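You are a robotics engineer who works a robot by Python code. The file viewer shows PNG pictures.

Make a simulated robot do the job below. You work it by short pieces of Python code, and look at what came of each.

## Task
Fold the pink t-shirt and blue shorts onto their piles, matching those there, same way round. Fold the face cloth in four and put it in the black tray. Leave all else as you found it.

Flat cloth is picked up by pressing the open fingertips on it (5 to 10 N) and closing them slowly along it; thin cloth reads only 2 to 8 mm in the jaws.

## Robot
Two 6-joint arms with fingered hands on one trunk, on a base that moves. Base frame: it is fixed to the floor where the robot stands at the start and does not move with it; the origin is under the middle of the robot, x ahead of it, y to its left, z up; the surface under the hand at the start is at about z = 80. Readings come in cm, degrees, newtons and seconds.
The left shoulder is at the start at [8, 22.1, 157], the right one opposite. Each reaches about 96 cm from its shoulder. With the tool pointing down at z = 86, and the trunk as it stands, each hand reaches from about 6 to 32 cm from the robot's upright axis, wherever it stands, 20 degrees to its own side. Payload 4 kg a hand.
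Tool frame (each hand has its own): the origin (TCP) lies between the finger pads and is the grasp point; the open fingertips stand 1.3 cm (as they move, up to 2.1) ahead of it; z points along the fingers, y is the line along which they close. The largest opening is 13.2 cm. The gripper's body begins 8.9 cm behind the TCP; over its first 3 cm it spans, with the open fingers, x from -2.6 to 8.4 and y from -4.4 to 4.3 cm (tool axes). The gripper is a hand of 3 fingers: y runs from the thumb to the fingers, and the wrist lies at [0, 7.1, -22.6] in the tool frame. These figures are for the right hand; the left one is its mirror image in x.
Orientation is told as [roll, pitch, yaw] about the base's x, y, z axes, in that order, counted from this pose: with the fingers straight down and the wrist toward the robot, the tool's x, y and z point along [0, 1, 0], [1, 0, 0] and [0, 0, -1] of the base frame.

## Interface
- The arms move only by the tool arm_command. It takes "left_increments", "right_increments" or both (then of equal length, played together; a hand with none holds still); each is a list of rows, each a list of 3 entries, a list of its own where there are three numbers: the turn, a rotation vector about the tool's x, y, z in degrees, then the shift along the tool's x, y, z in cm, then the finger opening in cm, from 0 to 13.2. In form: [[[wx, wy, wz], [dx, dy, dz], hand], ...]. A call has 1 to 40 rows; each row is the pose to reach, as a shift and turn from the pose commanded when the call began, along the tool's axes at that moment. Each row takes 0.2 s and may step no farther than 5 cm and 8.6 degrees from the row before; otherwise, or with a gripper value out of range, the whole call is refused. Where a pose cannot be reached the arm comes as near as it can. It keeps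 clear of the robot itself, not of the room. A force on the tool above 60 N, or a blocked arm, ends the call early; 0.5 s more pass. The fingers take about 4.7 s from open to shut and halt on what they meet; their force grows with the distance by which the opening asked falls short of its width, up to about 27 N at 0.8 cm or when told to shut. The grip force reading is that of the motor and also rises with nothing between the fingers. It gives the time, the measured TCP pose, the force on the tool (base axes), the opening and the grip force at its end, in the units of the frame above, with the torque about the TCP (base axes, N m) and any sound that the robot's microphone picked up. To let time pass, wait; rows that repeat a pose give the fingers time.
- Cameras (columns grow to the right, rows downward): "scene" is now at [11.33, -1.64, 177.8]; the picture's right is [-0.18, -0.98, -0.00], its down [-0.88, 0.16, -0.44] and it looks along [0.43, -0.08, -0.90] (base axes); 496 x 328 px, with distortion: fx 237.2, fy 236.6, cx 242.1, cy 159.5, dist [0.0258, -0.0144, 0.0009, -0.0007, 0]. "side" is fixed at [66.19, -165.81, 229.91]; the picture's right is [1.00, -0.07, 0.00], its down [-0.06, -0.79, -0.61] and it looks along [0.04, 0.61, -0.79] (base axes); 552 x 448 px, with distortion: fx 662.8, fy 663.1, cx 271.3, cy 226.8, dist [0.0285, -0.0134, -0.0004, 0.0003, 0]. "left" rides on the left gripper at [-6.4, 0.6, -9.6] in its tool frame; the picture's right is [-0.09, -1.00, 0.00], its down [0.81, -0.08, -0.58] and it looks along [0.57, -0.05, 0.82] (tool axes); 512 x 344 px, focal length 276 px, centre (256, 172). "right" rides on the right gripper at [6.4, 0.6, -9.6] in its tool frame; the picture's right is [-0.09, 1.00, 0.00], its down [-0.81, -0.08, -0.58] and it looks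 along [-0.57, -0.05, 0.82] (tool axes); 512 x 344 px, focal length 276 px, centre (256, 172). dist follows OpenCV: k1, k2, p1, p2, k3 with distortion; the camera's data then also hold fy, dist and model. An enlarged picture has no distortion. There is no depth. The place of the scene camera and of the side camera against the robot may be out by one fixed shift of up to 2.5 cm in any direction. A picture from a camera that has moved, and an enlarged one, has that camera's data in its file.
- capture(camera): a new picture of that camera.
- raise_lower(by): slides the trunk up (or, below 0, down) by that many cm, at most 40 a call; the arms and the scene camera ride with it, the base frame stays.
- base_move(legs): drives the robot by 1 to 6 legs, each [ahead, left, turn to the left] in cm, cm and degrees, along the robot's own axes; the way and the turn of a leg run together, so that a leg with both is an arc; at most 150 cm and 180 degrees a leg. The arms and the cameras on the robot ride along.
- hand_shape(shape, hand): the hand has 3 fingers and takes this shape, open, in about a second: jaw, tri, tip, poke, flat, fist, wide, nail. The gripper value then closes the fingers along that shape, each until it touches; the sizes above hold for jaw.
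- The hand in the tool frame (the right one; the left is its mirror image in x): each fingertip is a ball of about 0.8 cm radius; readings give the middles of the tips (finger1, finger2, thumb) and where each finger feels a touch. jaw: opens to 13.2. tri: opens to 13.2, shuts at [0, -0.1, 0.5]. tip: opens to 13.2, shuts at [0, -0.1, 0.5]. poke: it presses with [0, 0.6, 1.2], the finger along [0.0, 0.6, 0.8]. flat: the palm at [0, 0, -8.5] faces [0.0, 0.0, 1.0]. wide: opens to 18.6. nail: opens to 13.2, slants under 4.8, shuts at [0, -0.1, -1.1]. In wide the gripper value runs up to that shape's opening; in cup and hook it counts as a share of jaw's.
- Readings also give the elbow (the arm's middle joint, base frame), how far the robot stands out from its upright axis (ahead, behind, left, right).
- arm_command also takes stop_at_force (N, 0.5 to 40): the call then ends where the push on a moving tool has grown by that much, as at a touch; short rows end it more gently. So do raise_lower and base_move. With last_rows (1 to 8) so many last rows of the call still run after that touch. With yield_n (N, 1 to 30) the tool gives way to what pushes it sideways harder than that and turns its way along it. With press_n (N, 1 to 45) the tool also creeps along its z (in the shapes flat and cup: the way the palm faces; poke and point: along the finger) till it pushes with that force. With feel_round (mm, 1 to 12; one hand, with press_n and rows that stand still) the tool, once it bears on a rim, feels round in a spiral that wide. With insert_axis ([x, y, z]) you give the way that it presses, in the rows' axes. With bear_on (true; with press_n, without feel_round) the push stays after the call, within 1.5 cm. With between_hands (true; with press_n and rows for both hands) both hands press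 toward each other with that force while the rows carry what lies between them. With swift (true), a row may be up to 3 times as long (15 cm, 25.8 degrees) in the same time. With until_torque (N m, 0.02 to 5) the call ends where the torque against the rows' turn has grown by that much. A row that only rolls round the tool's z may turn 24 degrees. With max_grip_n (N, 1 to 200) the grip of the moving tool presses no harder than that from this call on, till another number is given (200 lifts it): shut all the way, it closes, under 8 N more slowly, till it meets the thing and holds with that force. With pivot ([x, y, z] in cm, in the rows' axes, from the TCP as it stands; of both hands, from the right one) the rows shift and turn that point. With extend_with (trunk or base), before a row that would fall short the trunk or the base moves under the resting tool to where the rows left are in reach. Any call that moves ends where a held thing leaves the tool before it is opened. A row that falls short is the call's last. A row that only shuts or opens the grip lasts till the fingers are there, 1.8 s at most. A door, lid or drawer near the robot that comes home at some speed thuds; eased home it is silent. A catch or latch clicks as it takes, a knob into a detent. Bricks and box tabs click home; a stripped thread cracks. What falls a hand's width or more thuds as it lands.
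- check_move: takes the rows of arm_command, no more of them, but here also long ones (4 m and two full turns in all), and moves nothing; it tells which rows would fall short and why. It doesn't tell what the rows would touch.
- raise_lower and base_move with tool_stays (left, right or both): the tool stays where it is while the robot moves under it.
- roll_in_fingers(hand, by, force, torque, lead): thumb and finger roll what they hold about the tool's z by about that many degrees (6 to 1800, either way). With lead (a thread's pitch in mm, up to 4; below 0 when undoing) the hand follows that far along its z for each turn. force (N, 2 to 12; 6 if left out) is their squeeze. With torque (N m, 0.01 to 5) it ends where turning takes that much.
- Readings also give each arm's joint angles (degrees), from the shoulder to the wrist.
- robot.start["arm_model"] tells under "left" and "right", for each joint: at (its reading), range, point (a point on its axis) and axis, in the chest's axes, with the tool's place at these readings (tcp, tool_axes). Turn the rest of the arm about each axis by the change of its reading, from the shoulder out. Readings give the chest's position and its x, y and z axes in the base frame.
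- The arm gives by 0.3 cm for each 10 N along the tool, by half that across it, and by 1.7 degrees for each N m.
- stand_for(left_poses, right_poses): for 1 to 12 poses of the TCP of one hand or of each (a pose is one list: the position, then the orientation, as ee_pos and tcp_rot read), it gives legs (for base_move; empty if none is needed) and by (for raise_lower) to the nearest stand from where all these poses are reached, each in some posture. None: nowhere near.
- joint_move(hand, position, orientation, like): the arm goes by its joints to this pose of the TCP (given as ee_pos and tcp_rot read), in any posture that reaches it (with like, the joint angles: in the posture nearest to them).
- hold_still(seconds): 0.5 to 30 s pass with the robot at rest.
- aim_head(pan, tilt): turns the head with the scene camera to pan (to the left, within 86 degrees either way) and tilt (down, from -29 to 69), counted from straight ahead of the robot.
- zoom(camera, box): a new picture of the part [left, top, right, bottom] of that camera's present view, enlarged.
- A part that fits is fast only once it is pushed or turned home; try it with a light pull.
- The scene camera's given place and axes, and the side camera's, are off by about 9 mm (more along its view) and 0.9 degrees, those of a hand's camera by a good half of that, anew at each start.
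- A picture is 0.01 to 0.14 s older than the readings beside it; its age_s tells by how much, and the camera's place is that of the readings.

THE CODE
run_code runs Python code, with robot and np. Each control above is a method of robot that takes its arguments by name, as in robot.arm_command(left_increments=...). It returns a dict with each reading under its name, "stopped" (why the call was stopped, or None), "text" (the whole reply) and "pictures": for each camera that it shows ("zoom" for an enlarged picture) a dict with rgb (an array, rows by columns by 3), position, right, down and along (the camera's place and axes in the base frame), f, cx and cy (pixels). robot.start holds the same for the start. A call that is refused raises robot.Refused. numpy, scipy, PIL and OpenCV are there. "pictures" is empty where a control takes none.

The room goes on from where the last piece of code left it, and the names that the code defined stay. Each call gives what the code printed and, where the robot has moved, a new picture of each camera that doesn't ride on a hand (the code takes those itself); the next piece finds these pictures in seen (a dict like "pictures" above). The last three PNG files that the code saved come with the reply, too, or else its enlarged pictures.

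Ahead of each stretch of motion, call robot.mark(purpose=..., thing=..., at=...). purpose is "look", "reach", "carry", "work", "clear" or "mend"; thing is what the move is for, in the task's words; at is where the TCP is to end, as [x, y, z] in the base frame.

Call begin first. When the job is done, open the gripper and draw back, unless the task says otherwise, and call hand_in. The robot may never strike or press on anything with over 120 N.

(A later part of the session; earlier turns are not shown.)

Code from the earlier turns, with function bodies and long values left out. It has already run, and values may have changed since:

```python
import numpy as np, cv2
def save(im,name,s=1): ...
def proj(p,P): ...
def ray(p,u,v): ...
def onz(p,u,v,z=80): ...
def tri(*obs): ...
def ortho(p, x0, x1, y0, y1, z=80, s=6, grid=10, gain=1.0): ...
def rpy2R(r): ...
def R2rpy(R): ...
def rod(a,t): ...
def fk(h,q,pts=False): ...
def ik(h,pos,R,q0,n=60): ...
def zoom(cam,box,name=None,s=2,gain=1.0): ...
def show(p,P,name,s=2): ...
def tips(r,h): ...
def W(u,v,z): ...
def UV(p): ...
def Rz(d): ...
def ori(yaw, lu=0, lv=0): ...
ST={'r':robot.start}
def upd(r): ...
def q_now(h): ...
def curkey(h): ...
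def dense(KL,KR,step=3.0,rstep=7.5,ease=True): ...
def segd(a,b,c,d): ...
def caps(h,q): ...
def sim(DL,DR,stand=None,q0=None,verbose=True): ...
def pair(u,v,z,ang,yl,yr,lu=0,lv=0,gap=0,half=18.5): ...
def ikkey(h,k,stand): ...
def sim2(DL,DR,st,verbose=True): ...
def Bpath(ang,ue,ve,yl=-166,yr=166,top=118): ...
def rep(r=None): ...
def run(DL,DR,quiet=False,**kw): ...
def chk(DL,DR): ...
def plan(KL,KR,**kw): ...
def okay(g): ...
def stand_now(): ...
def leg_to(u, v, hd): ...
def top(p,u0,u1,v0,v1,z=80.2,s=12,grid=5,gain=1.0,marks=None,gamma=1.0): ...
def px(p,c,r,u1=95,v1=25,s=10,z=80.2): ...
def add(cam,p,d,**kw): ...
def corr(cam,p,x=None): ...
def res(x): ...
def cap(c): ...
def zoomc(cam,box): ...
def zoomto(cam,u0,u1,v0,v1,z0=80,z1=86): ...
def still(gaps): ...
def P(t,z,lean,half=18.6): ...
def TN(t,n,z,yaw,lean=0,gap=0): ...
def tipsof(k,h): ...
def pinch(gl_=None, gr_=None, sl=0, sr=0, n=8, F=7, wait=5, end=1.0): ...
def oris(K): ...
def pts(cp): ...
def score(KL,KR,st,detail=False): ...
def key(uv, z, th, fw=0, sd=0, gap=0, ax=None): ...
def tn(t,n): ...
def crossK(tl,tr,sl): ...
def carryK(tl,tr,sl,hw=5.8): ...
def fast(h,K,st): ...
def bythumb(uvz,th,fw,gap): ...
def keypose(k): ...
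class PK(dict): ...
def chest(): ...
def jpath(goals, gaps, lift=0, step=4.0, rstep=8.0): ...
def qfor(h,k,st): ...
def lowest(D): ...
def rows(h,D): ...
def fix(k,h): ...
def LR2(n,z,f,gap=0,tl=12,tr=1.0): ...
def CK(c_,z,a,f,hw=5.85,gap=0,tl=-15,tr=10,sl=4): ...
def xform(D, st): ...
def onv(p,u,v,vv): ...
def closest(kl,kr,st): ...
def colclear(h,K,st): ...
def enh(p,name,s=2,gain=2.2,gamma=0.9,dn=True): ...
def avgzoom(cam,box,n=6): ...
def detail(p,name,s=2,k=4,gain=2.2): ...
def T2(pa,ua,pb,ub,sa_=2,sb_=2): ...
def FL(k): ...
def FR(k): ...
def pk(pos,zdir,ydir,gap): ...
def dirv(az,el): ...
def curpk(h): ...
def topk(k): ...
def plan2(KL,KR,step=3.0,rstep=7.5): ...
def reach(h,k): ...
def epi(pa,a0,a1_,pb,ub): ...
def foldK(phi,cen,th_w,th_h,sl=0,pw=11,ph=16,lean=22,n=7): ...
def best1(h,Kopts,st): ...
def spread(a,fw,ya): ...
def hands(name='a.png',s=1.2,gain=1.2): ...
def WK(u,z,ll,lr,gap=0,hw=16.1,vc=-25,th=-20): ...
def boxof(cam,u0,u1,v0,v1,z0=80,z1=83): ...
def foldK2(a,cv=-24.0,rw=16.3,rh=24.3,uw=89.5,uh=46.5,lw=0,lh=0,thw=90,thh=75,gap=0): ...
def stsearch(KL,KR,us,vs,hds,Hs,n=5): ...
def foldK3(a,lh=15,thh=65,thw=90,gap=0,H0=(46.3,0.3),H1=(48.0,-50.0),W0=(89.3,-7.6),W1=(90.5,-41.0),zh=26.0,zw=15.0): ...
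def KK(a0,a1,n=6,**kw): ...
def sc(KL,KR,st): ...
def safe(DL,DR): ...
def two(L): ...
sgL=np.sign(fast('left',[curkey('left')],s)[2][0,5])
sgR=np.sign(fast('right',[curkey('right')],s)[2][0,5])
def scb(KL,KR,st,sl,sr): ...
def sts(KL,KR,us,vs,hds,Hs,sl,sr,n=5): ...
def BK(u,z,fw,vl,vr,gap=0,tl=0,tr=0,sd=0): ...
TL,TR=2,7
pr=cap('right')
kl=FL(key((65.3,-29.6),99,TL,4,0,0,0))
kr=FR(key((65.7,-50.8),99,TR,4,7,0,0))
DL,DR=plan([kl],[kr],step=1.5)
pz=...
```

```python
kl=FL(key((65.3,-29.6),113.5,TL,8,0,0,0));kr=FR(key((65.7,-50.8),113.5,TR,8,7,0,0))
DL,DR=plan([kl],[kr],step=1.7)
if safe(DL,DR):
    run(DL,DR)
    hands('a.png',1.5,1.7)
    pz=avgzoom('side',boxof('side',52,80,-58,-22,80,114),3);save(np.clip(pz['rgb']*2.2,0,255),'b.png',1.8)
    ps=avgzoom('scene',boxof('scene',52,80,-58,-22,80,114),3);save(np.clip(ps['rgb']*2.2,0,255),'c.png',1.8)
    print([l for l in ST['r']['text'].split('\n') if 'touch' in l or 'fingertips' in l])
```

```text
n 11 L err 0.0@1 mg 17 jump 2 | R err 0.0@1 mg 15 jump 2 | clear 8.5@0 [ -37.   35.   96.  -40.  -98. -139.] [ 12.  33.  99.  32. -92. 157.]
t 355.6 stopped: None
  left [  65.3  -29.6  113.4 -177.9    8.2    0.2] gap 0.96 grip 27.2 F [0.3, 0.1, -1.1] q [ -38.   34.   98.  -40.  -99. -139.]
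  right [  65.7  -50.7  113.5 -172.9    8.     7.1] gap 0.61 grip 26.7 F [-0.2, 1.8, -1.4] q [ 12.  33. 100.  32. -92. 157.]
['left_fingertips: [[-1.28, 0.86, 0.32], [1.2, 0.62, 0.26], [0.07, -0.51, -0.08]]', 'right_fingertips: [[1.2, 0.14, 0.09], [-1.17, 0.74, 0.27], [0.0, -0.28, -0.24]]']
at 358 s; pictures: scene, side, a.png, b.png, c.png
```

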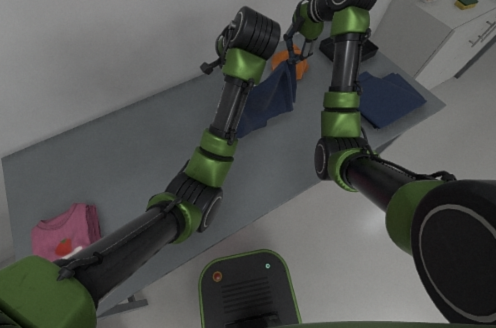

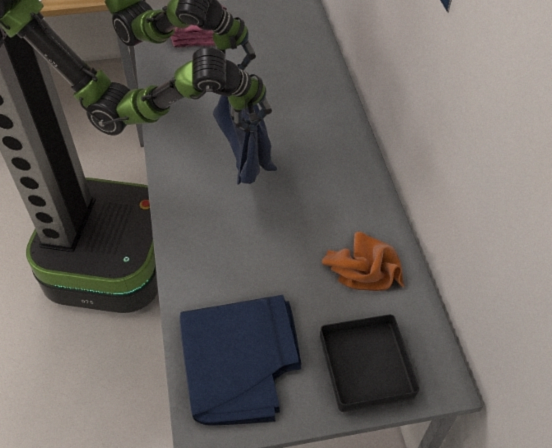

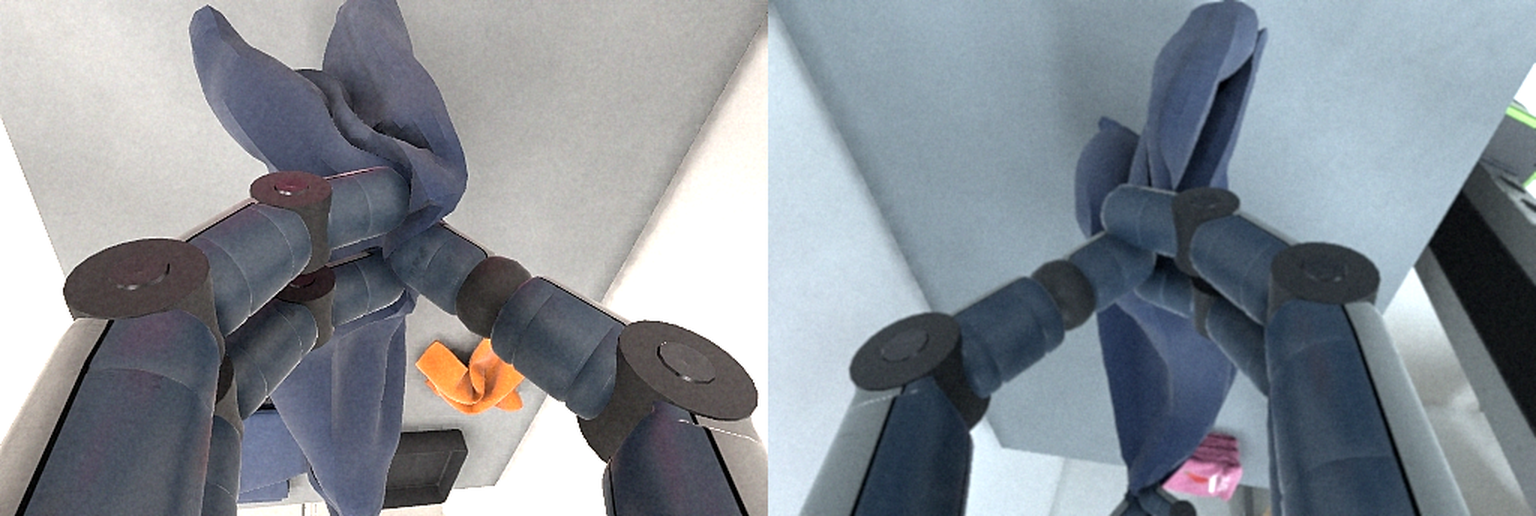

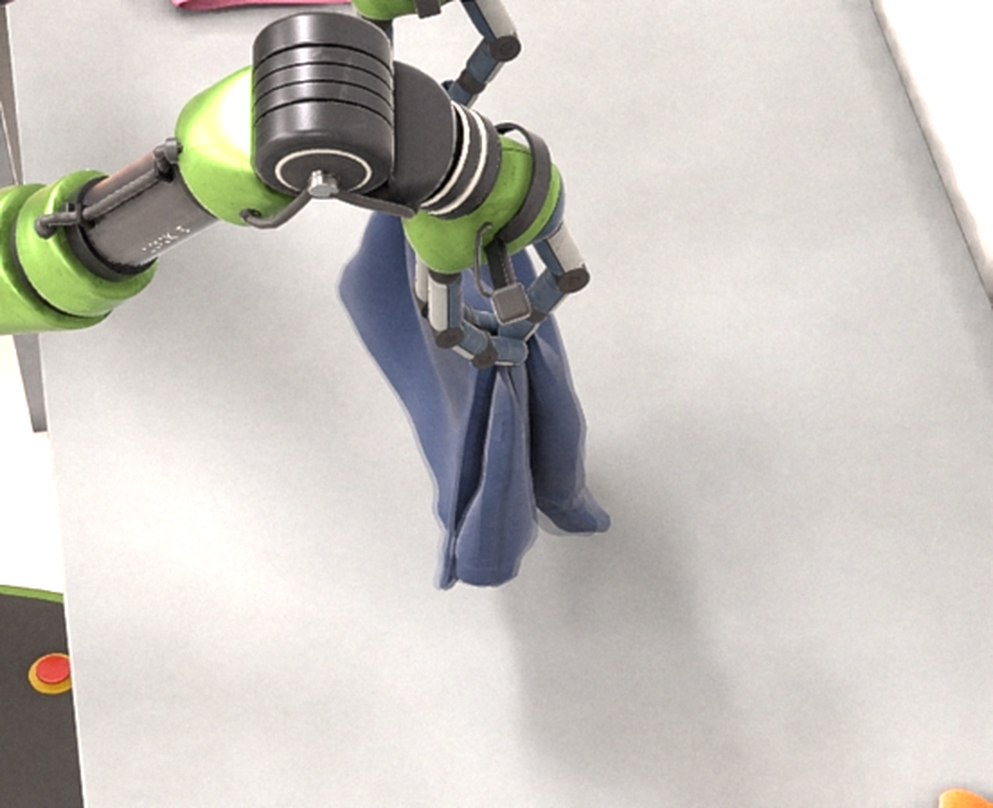

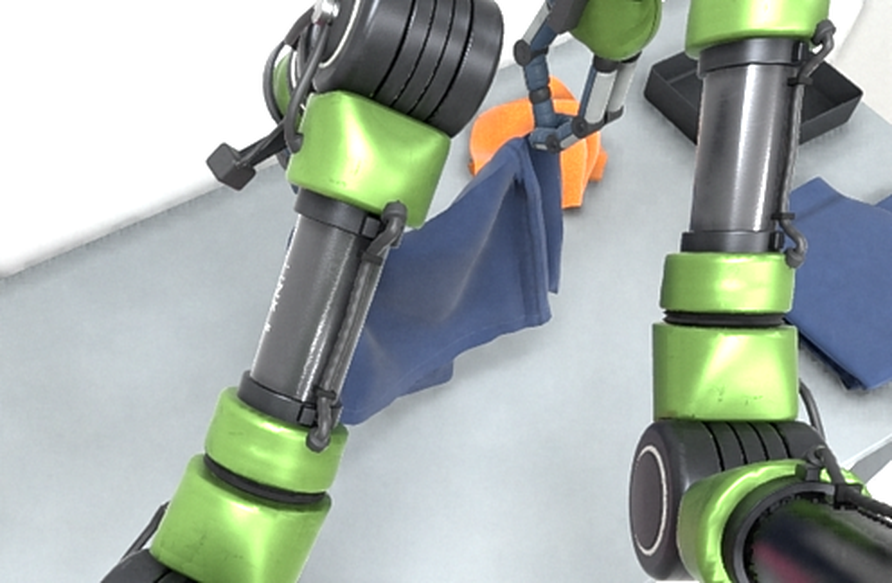

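```python
pl=cap('left');pr=cap('right')
pz=zoomc('side',boxof('side',52,80,-58,-18,80,114));ps=zoomc('scene',boxof('scene',52,80,-58,-14,80,114))
save(np.clip(pz['rgb']*2.2,0,255),'b.png',2);save(np.clip(ps['rgb']*2.2,0,255),'c.png',2)
save(np.clip(np.hstack([pl['rgb'],pr['rgb']])*1.7,0,255),'a.png',2)
```

```text
at 358 s; pictures: b.png, c.png
```

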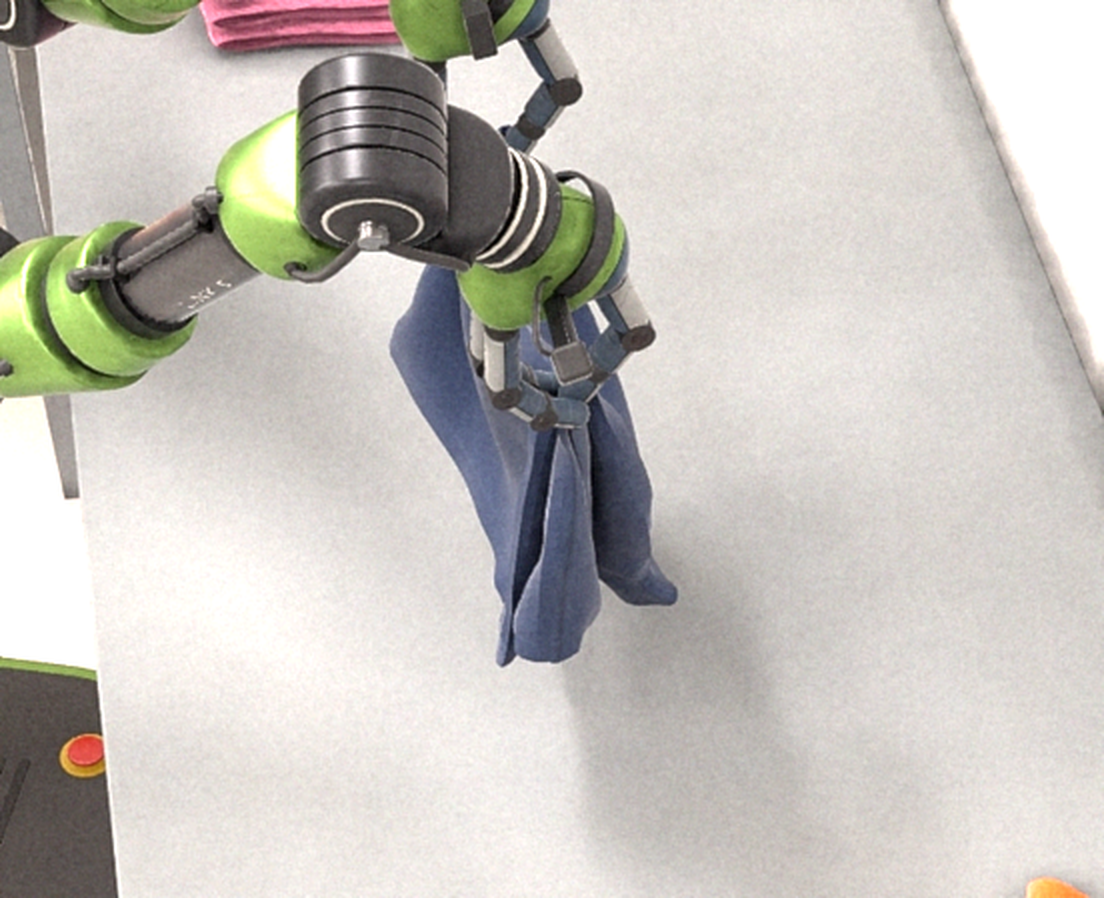

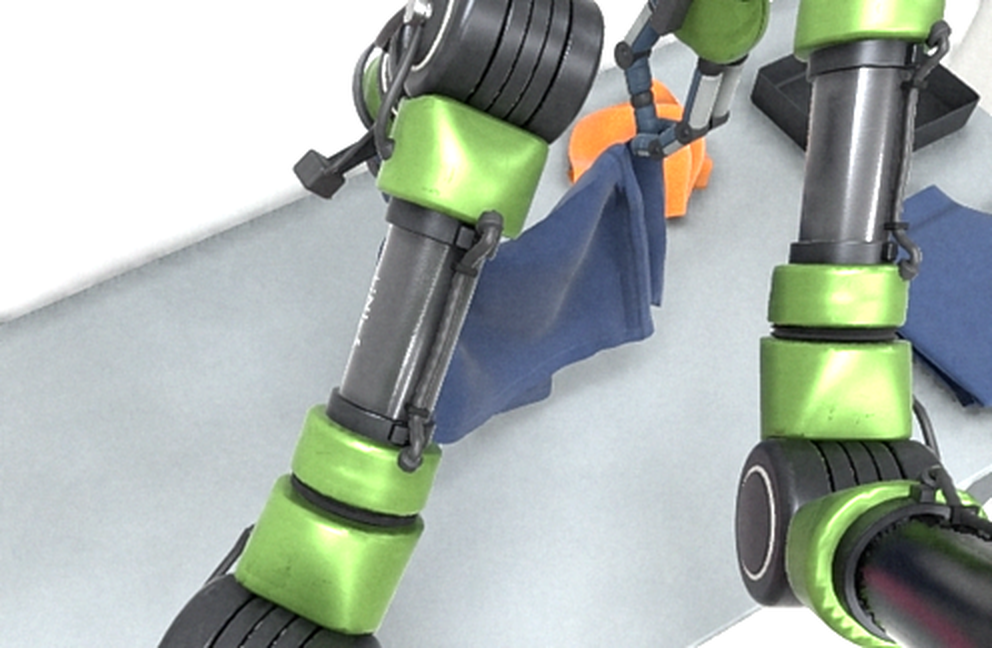

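```python
print('waist R',T2(pz,(675,595),pr,((1103-768)/1.5*2,122/1.5*2)))
print('hem outer R',T2(pz,(503,664),pr,((1265-768)/1.5*2,30/1.5*2)), T2(pz,(503,664),ps,(652,335)))
print('hem inner top',T2(pz,(391,347),pl,(205/1.5*2,8/1.5*2)))
save(np.clip(pl['rgb']*1.7,0,255),'a.png',2);save(np.clip(pr['rgb']*1.7,0,255),'b.png',2)
```

```text
waist R (array([ 73.2, -42.2,  86.7]), np.float64(0.27))
hem outer R (array([ 61. , -52.2,  94. ]), np.float64(0.07)) (array([ 61.3, -51.8,  93.6]), np.float64(0.23))
hem inner top (array([ 57.7, -27. ,  97.1]), np.float64(0.02))
at 358 s; pictures: a.png, b.png
```

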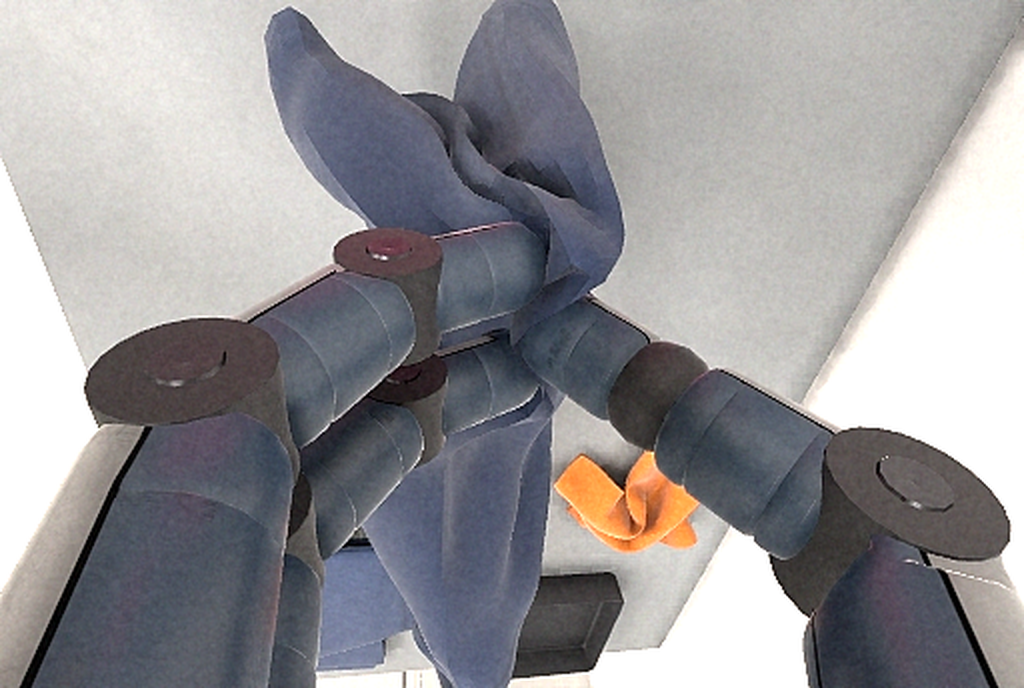

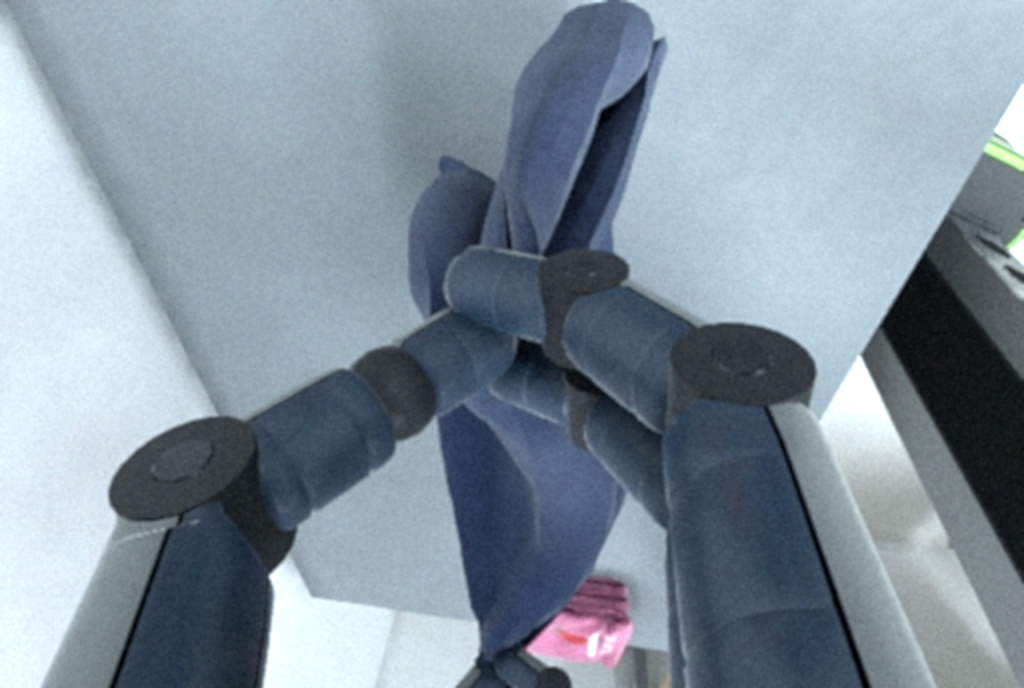

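```python
def BK2(u,z,fw,vl,vr,gap=0,sdr=7): return key((u,vl),z,TL,fw,0,gap,0),key((u,vr),z,TR,fw,sdr,gap,0)
LL,LR=two([BK2(u,z,fw,-85.5,vr) for u,z,fw,vr in ((66,113.5,14,-106.6),(66,108,18,-106.6),(64,101,25,-106.8),(52,92,28,-107.2),(43.3,85,26,-107.6),(39,88,24,-107.6))])
print(sts(LL,LR,np.arange(-8,8,2),np.arange(-70,-56,2),[-19.5],[144],sgL,sgR,6))
S2=(-2,-63,stand_now()[2],144);score(LL,LR,S2,True)
leg=leg_to(*S2[:3]);print(leg)
robot.mark(purpose='carry',thing='blue shorts, to their pile',at=W(43.3,-85.5,85).tolist())
r=upd(robot.base_move(legs=[leg]));print(r['stopped'],stand_now().round(1));rep()
hands('a.png',1.5,1.7)
pz=zoomc('side',boxof('side',38,90,-118,-76,80,114));save(np.clip(pz['rgb']*2.2,0,255),'b.png',2)
```

```text
[(20.2, (-6.0, -62.0, -19.5, 144.0)), (19.7, (-4.0, -60.0, -19.5, 144.0)), (19.0, (-4.0, -62.0, -19.5, 144.0)), (18.6, (-6.0, -60.0, -19.5, 144.0)), (18.1, (-4.0, -58.0, -19.5, 144.0)), (18.1, (-2.0, -62.0, -19.5, 144.0))]
L [ 51.  73.  60.  43.  34.  56.  31.  98. 104.] R [ 83.  62.  48.  37.  43.  42.  17. 102.  83.] clear 6.9 5
[7.247980318330603, -59.804127588806026, 0.0]
None [ -1.5 -63.3 -18.9 144. ]
t 362.0 stopped: None
  left [  52.4  -88.4  113.5 -177.3    8.3    0.2] gap 0.96 grip 26.9 F [-0.7, -0.6, -0.5] q [ -37.   34.   98.  -40.  -99. -139.]
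  right [  53.  -109.5  113.6 -172.2    7.8    7.1] gap 0.61 grip 27.0 F [0.5, 1.1, -0.9] q [ 12.  33. 100.  32. -92. 157.]
at 364 s; pictures: scene, side, a.png, b.png
```

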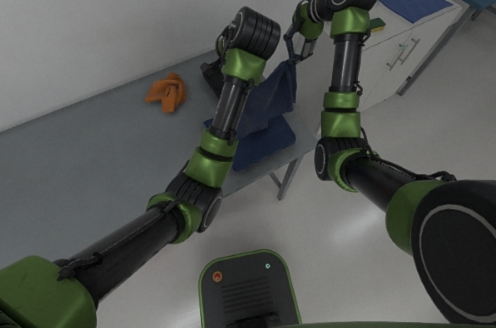

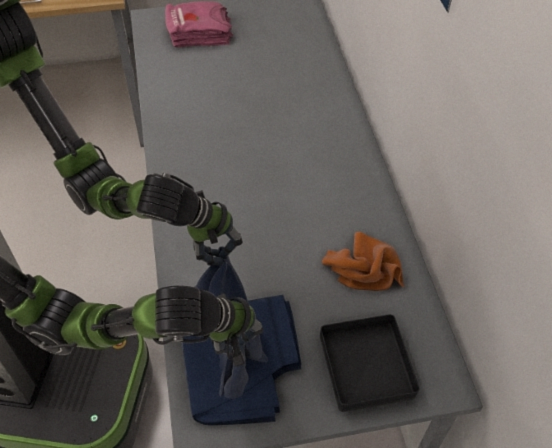

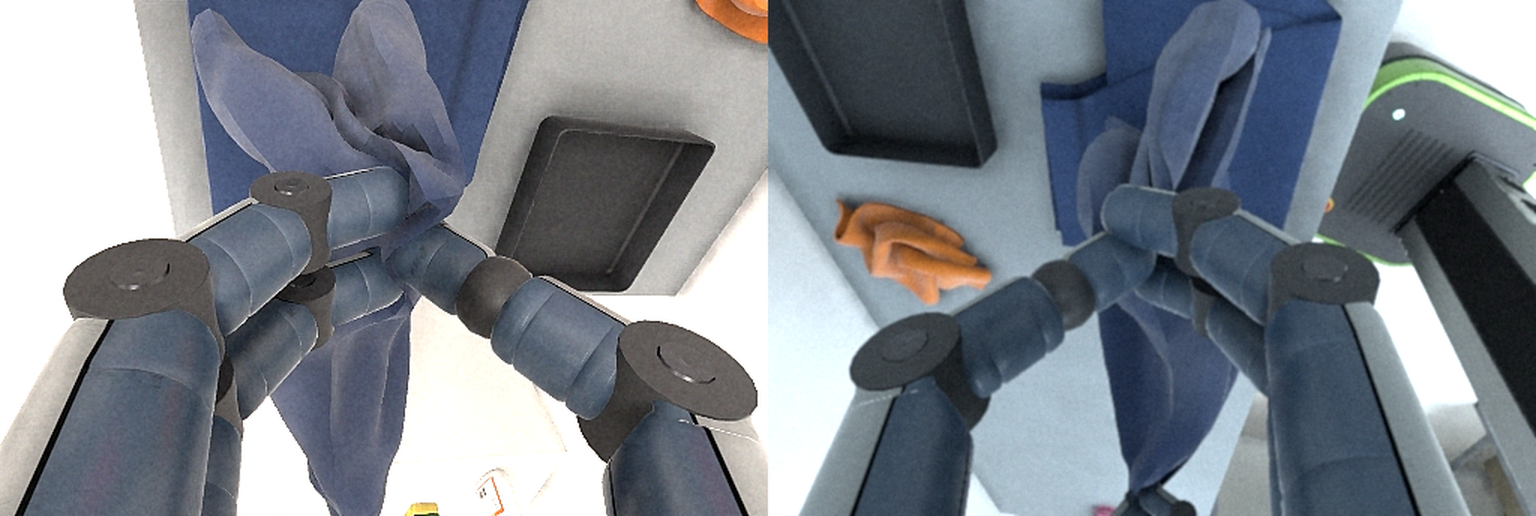

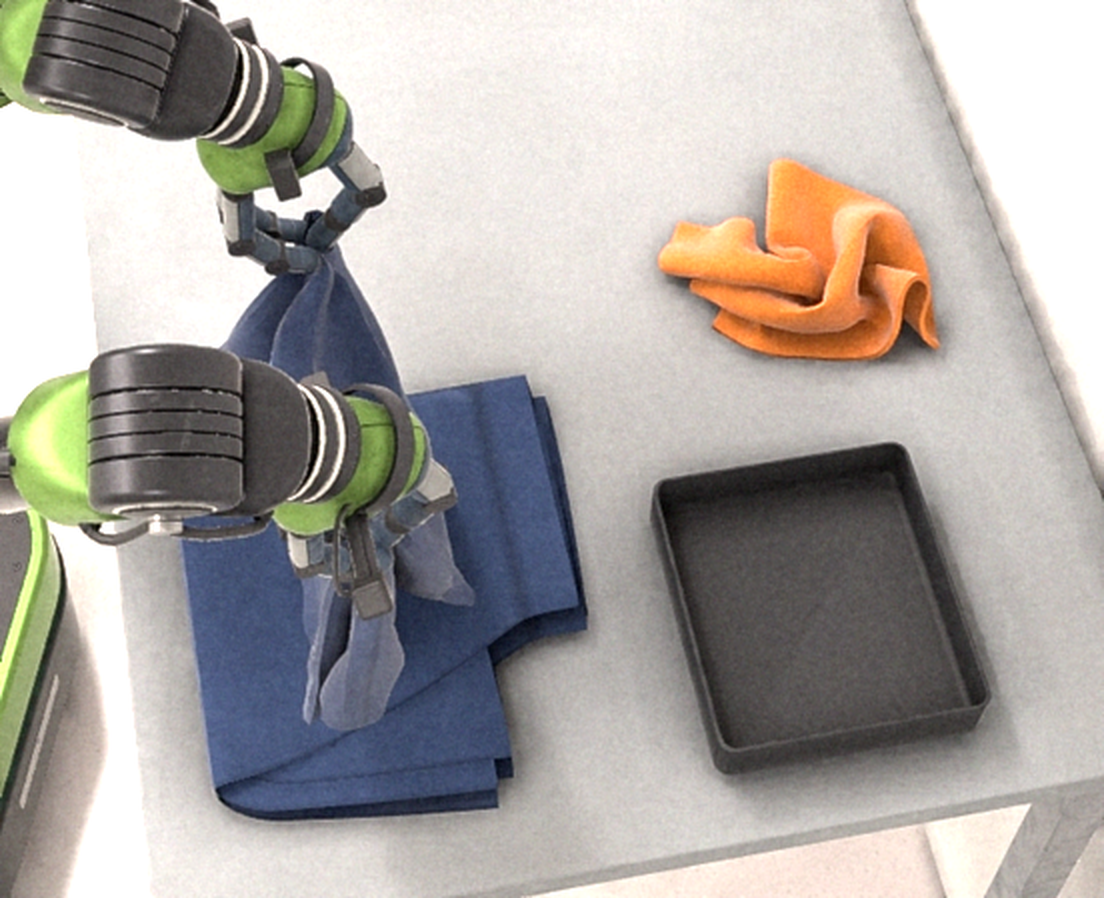

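```python
pl=cap('left');pr=cap('right')
save(np.hstack([top(pl,36,98,-120,-76,z=82.2,s=14,gain=2.0,grid=5),top(pr,36,98,-120,-76,z=82.2,s=14,gain=2.0,grid=5)]),'a.png')
kl,kr=BK2(66,112.5,26,-85.5,-106.9)
DL,DR=plan([FL(kl)],[FR(kr)],step=1.6)
if safe(DL,DR):
    run(DL,DR)
    pl,pr=hands('b.png',1.5,1.7)
    pz=zoomc('side',boxof('side',44,90,-118,-76,80,114));save(np.clip(pz['rgb']*2.2,0,255),'c.png',2)
```

```text
n 11 L err 0.0@1 mg 18 jump 3 | R err 0.0@1 mg 16 jump 3 | clear 9.2@0 [ -29.   34.   88.  -46.  -73. -137.] [  6.  35.  84.  36. -62. 151.]
t 367.3 stopped: None
  left [  65.9  -85.6  112.5 -178.    26.     0.3] gap 0.93 grip 27.1 F [-1.2, -0.5, -0.9] q [ -29.   33.   90.  -47.  -74. -137.]
  right [  66.  -107.1  112.4 -173.1   26.     7.2] gap 0.58 grip 26.6 F [-0.4, 0.9, -1.7] q [  6.  35.  86.  35. -63. 151.]
at 368 s; pictures: scene, side, a.png, b.png, c.png
```

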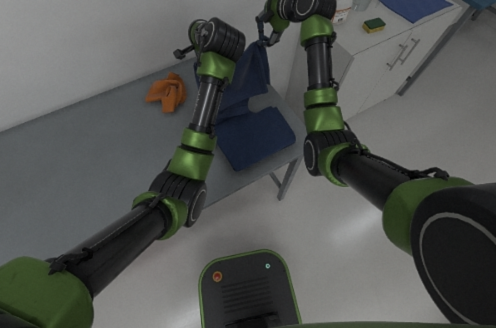

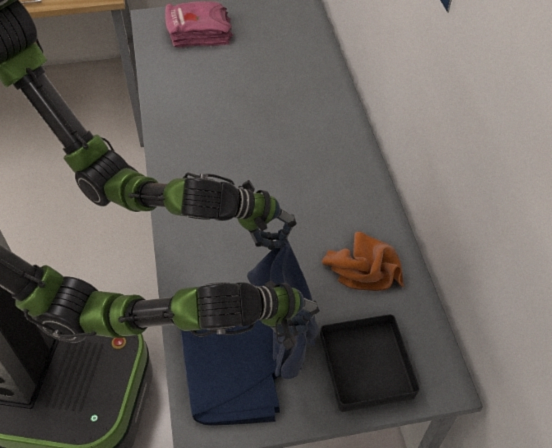

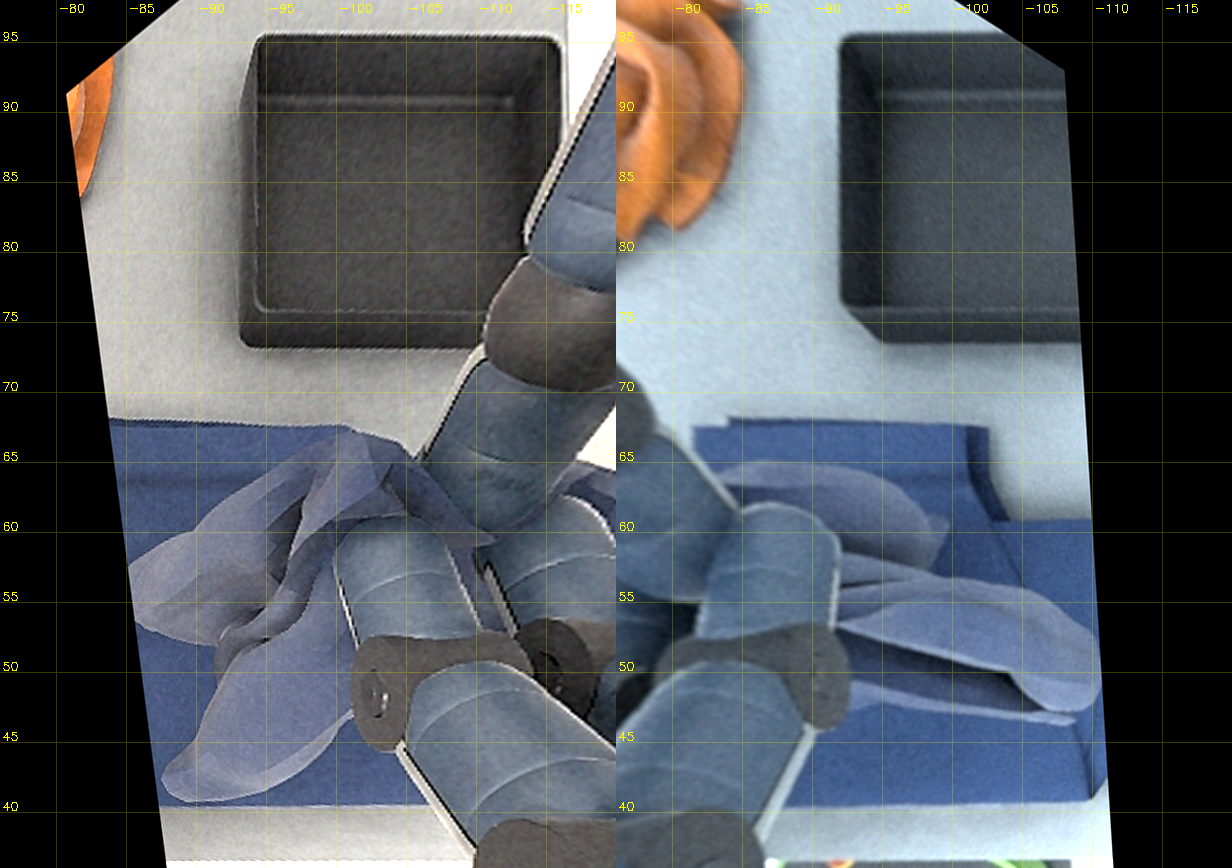

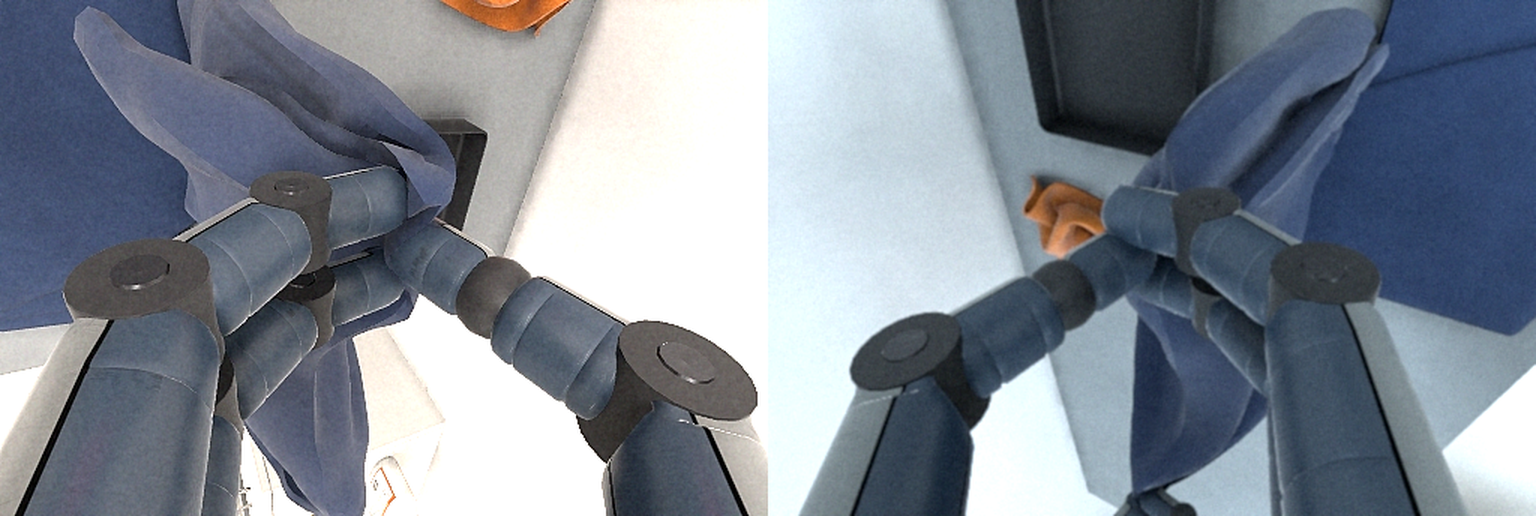

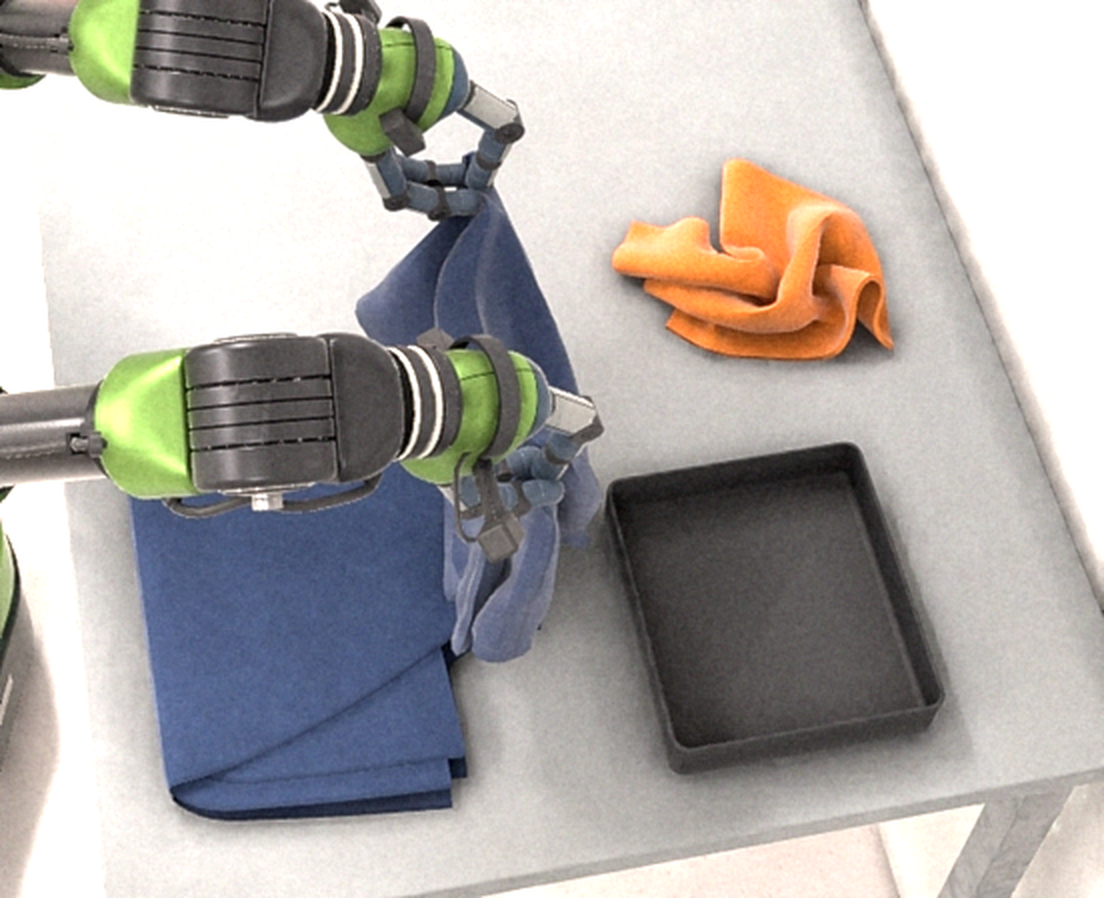

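```python
pl=cap('left');pr=cap('right')
pz=zoomc('side',boxof('side',52,80,-114,-78,80,114));save(np.clip(pz['rgb']*2.4,0,255),'c.png',2)
ps=zoomc('scene',boxof('scene',52,80,-114,-76,80,114));save(np.clip(ps['rgb']*2.6,0,255),'b.png',2)
save(np.clip(np.hstack([pl['rgb'],pr['rgb']])*1.9,0,255),'a.png',2)
```

```text
at 368 s; pictures: c.png, b.png
```

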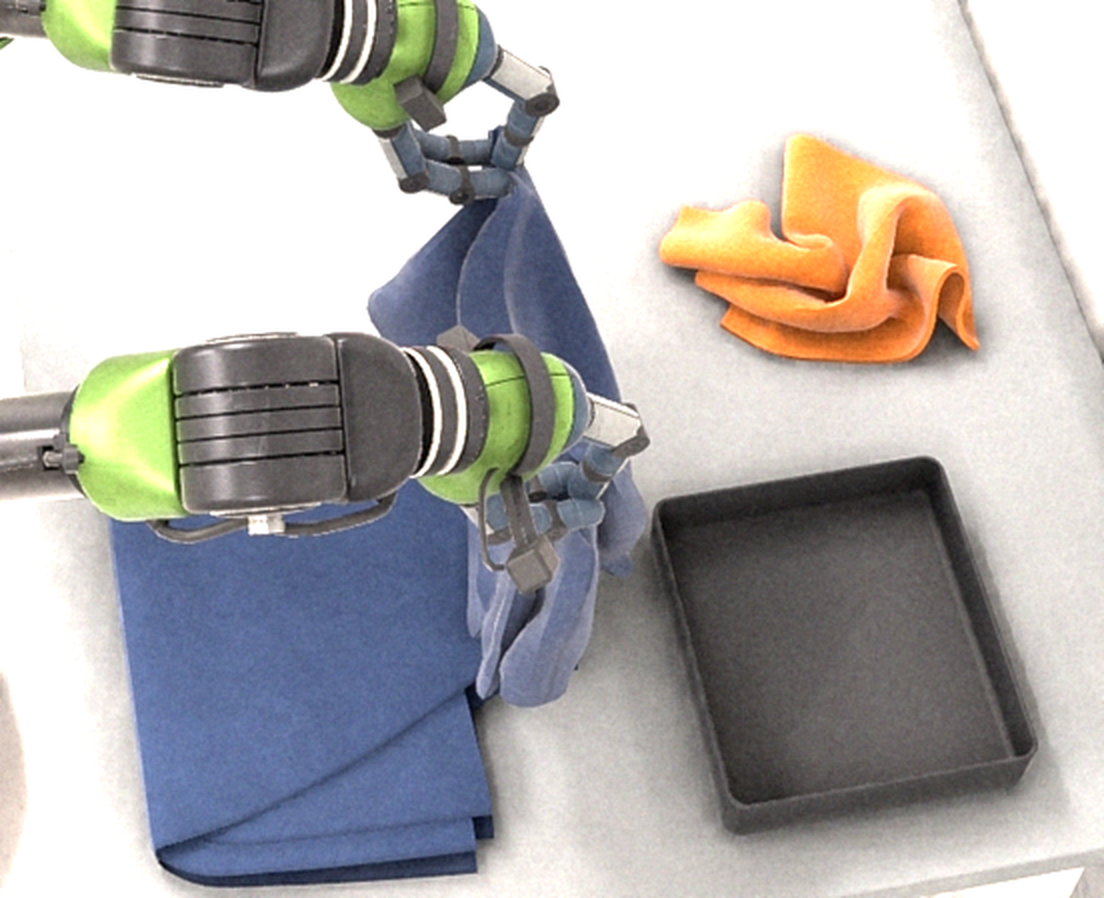

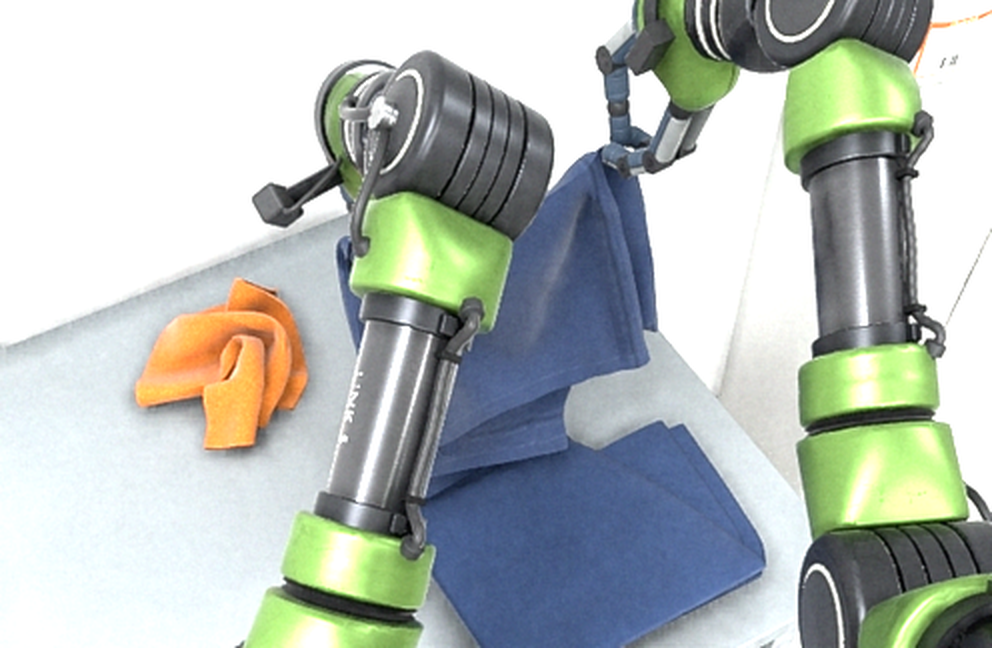

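```python
print('hem outer',T2(pz,(483,697),ps,(648,364)))
print('hem inner',T2(pz,(370,303),pl,(80/1.5*2,10/1.5*2)))
print('waist R',T2(pz,(625,575),ps,(567,447)))
save(np.clip(pl['rgb']*1.9,0,255),'a.png',2);save(np.clip(pr['rgb']*1.9,0,255),'b.png',2)
```

```text
hem outer (array([  61.3, -108.2,   92.3]), np.float64(0.26))
hem inner (array([ 58.7, -83.3,  96.3]), np.float64(0.06))
waist R (array([ 68.5, -99.6,  81.7]), np.float64(4.4))
at 368 s; pictures: a.png, b.png
```

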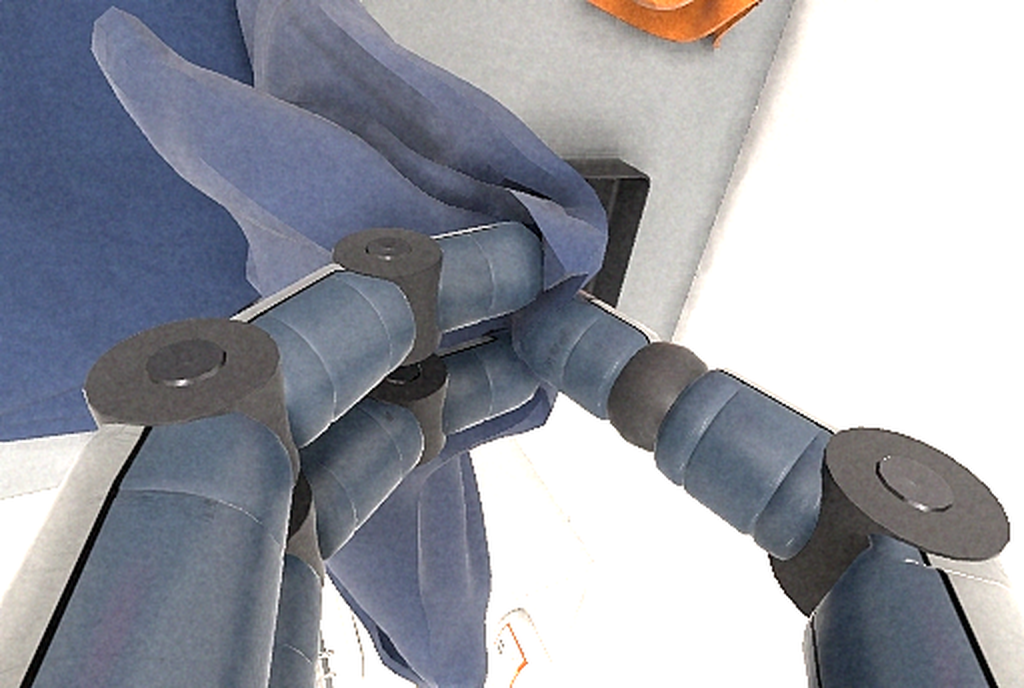

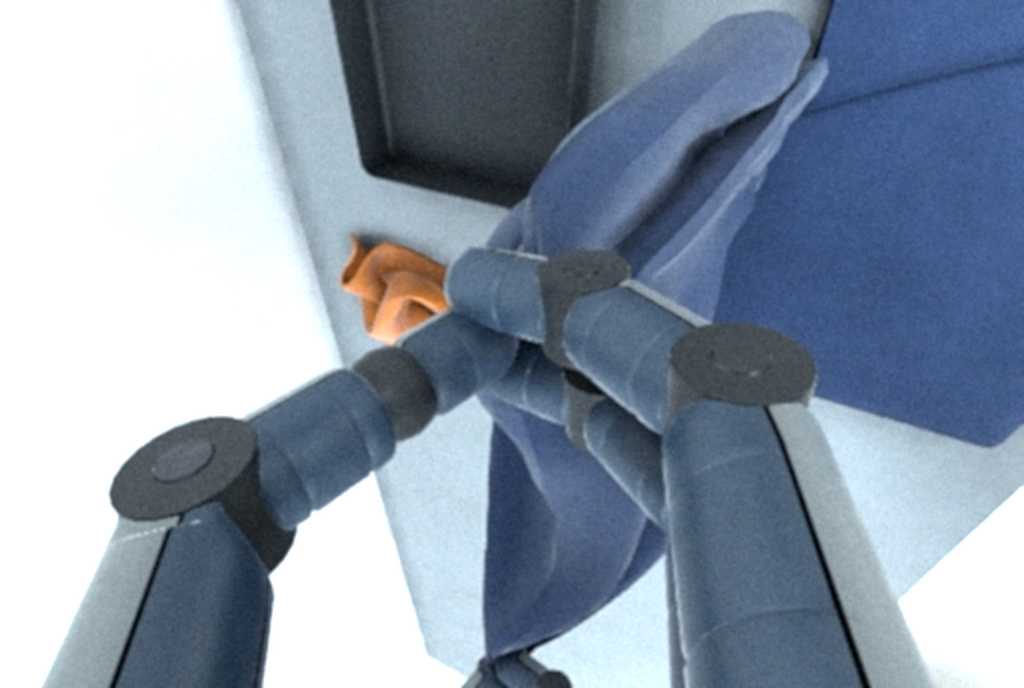

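```python
K=[BK2(u,z,26,-85.4,vr) for u,z,vr in ((67.8,112,-106.9),(68,109.8,-106.9),(66.5,105.8,-107.0),(65.8,102.3,-107.1))]
DL,DR=plan([FL(k[0]) for k in K],[FR(k[1]) for k in K],step=1.2)
if safe(DL,DR):
    run(DL,DR)
    pl,pr=hands('a.png',1.5,1.9)
    pz=zoomc('side',boxof('side',52,80,-114,-78,80,104));save(np.clip(pz['rgb']*2.4,0,255),'c.png',2)
    ps=zoomc('scene',boxof('scene',52,80,-114,-76,80,104));save(np.clip(ps['rgb']*2.6,0,255),'b.png',2)
```

```text
n 12 L err 0.0@0 mg 35 jump 2 | R err 0.0@9 mg 21 jump 2 | clear 9.7@0 [ -29.   28.   80.  -51.  -64. -125.] [  6.  30.  75.  41. -51. 140.]
t 371.6 stopped: None
  left [  65.8  -85.4  102.3 -177.8   26.    -0.3] gap 0.93 grip 27.5 F [-1.0, -1.0, -0.5] q [ -29.   27.   81.  -50.  -64. -126.]
  right [  65.8 -107.1  102.3 -172.8   26.     6.7] gap 0.58 grip 27.1 F [0.9, 1.9, -1.0] q [  6.  30.  77.  41. -52. 141.]
at 372 s; pictures: scene, side, a.png, c.png, b.png
```

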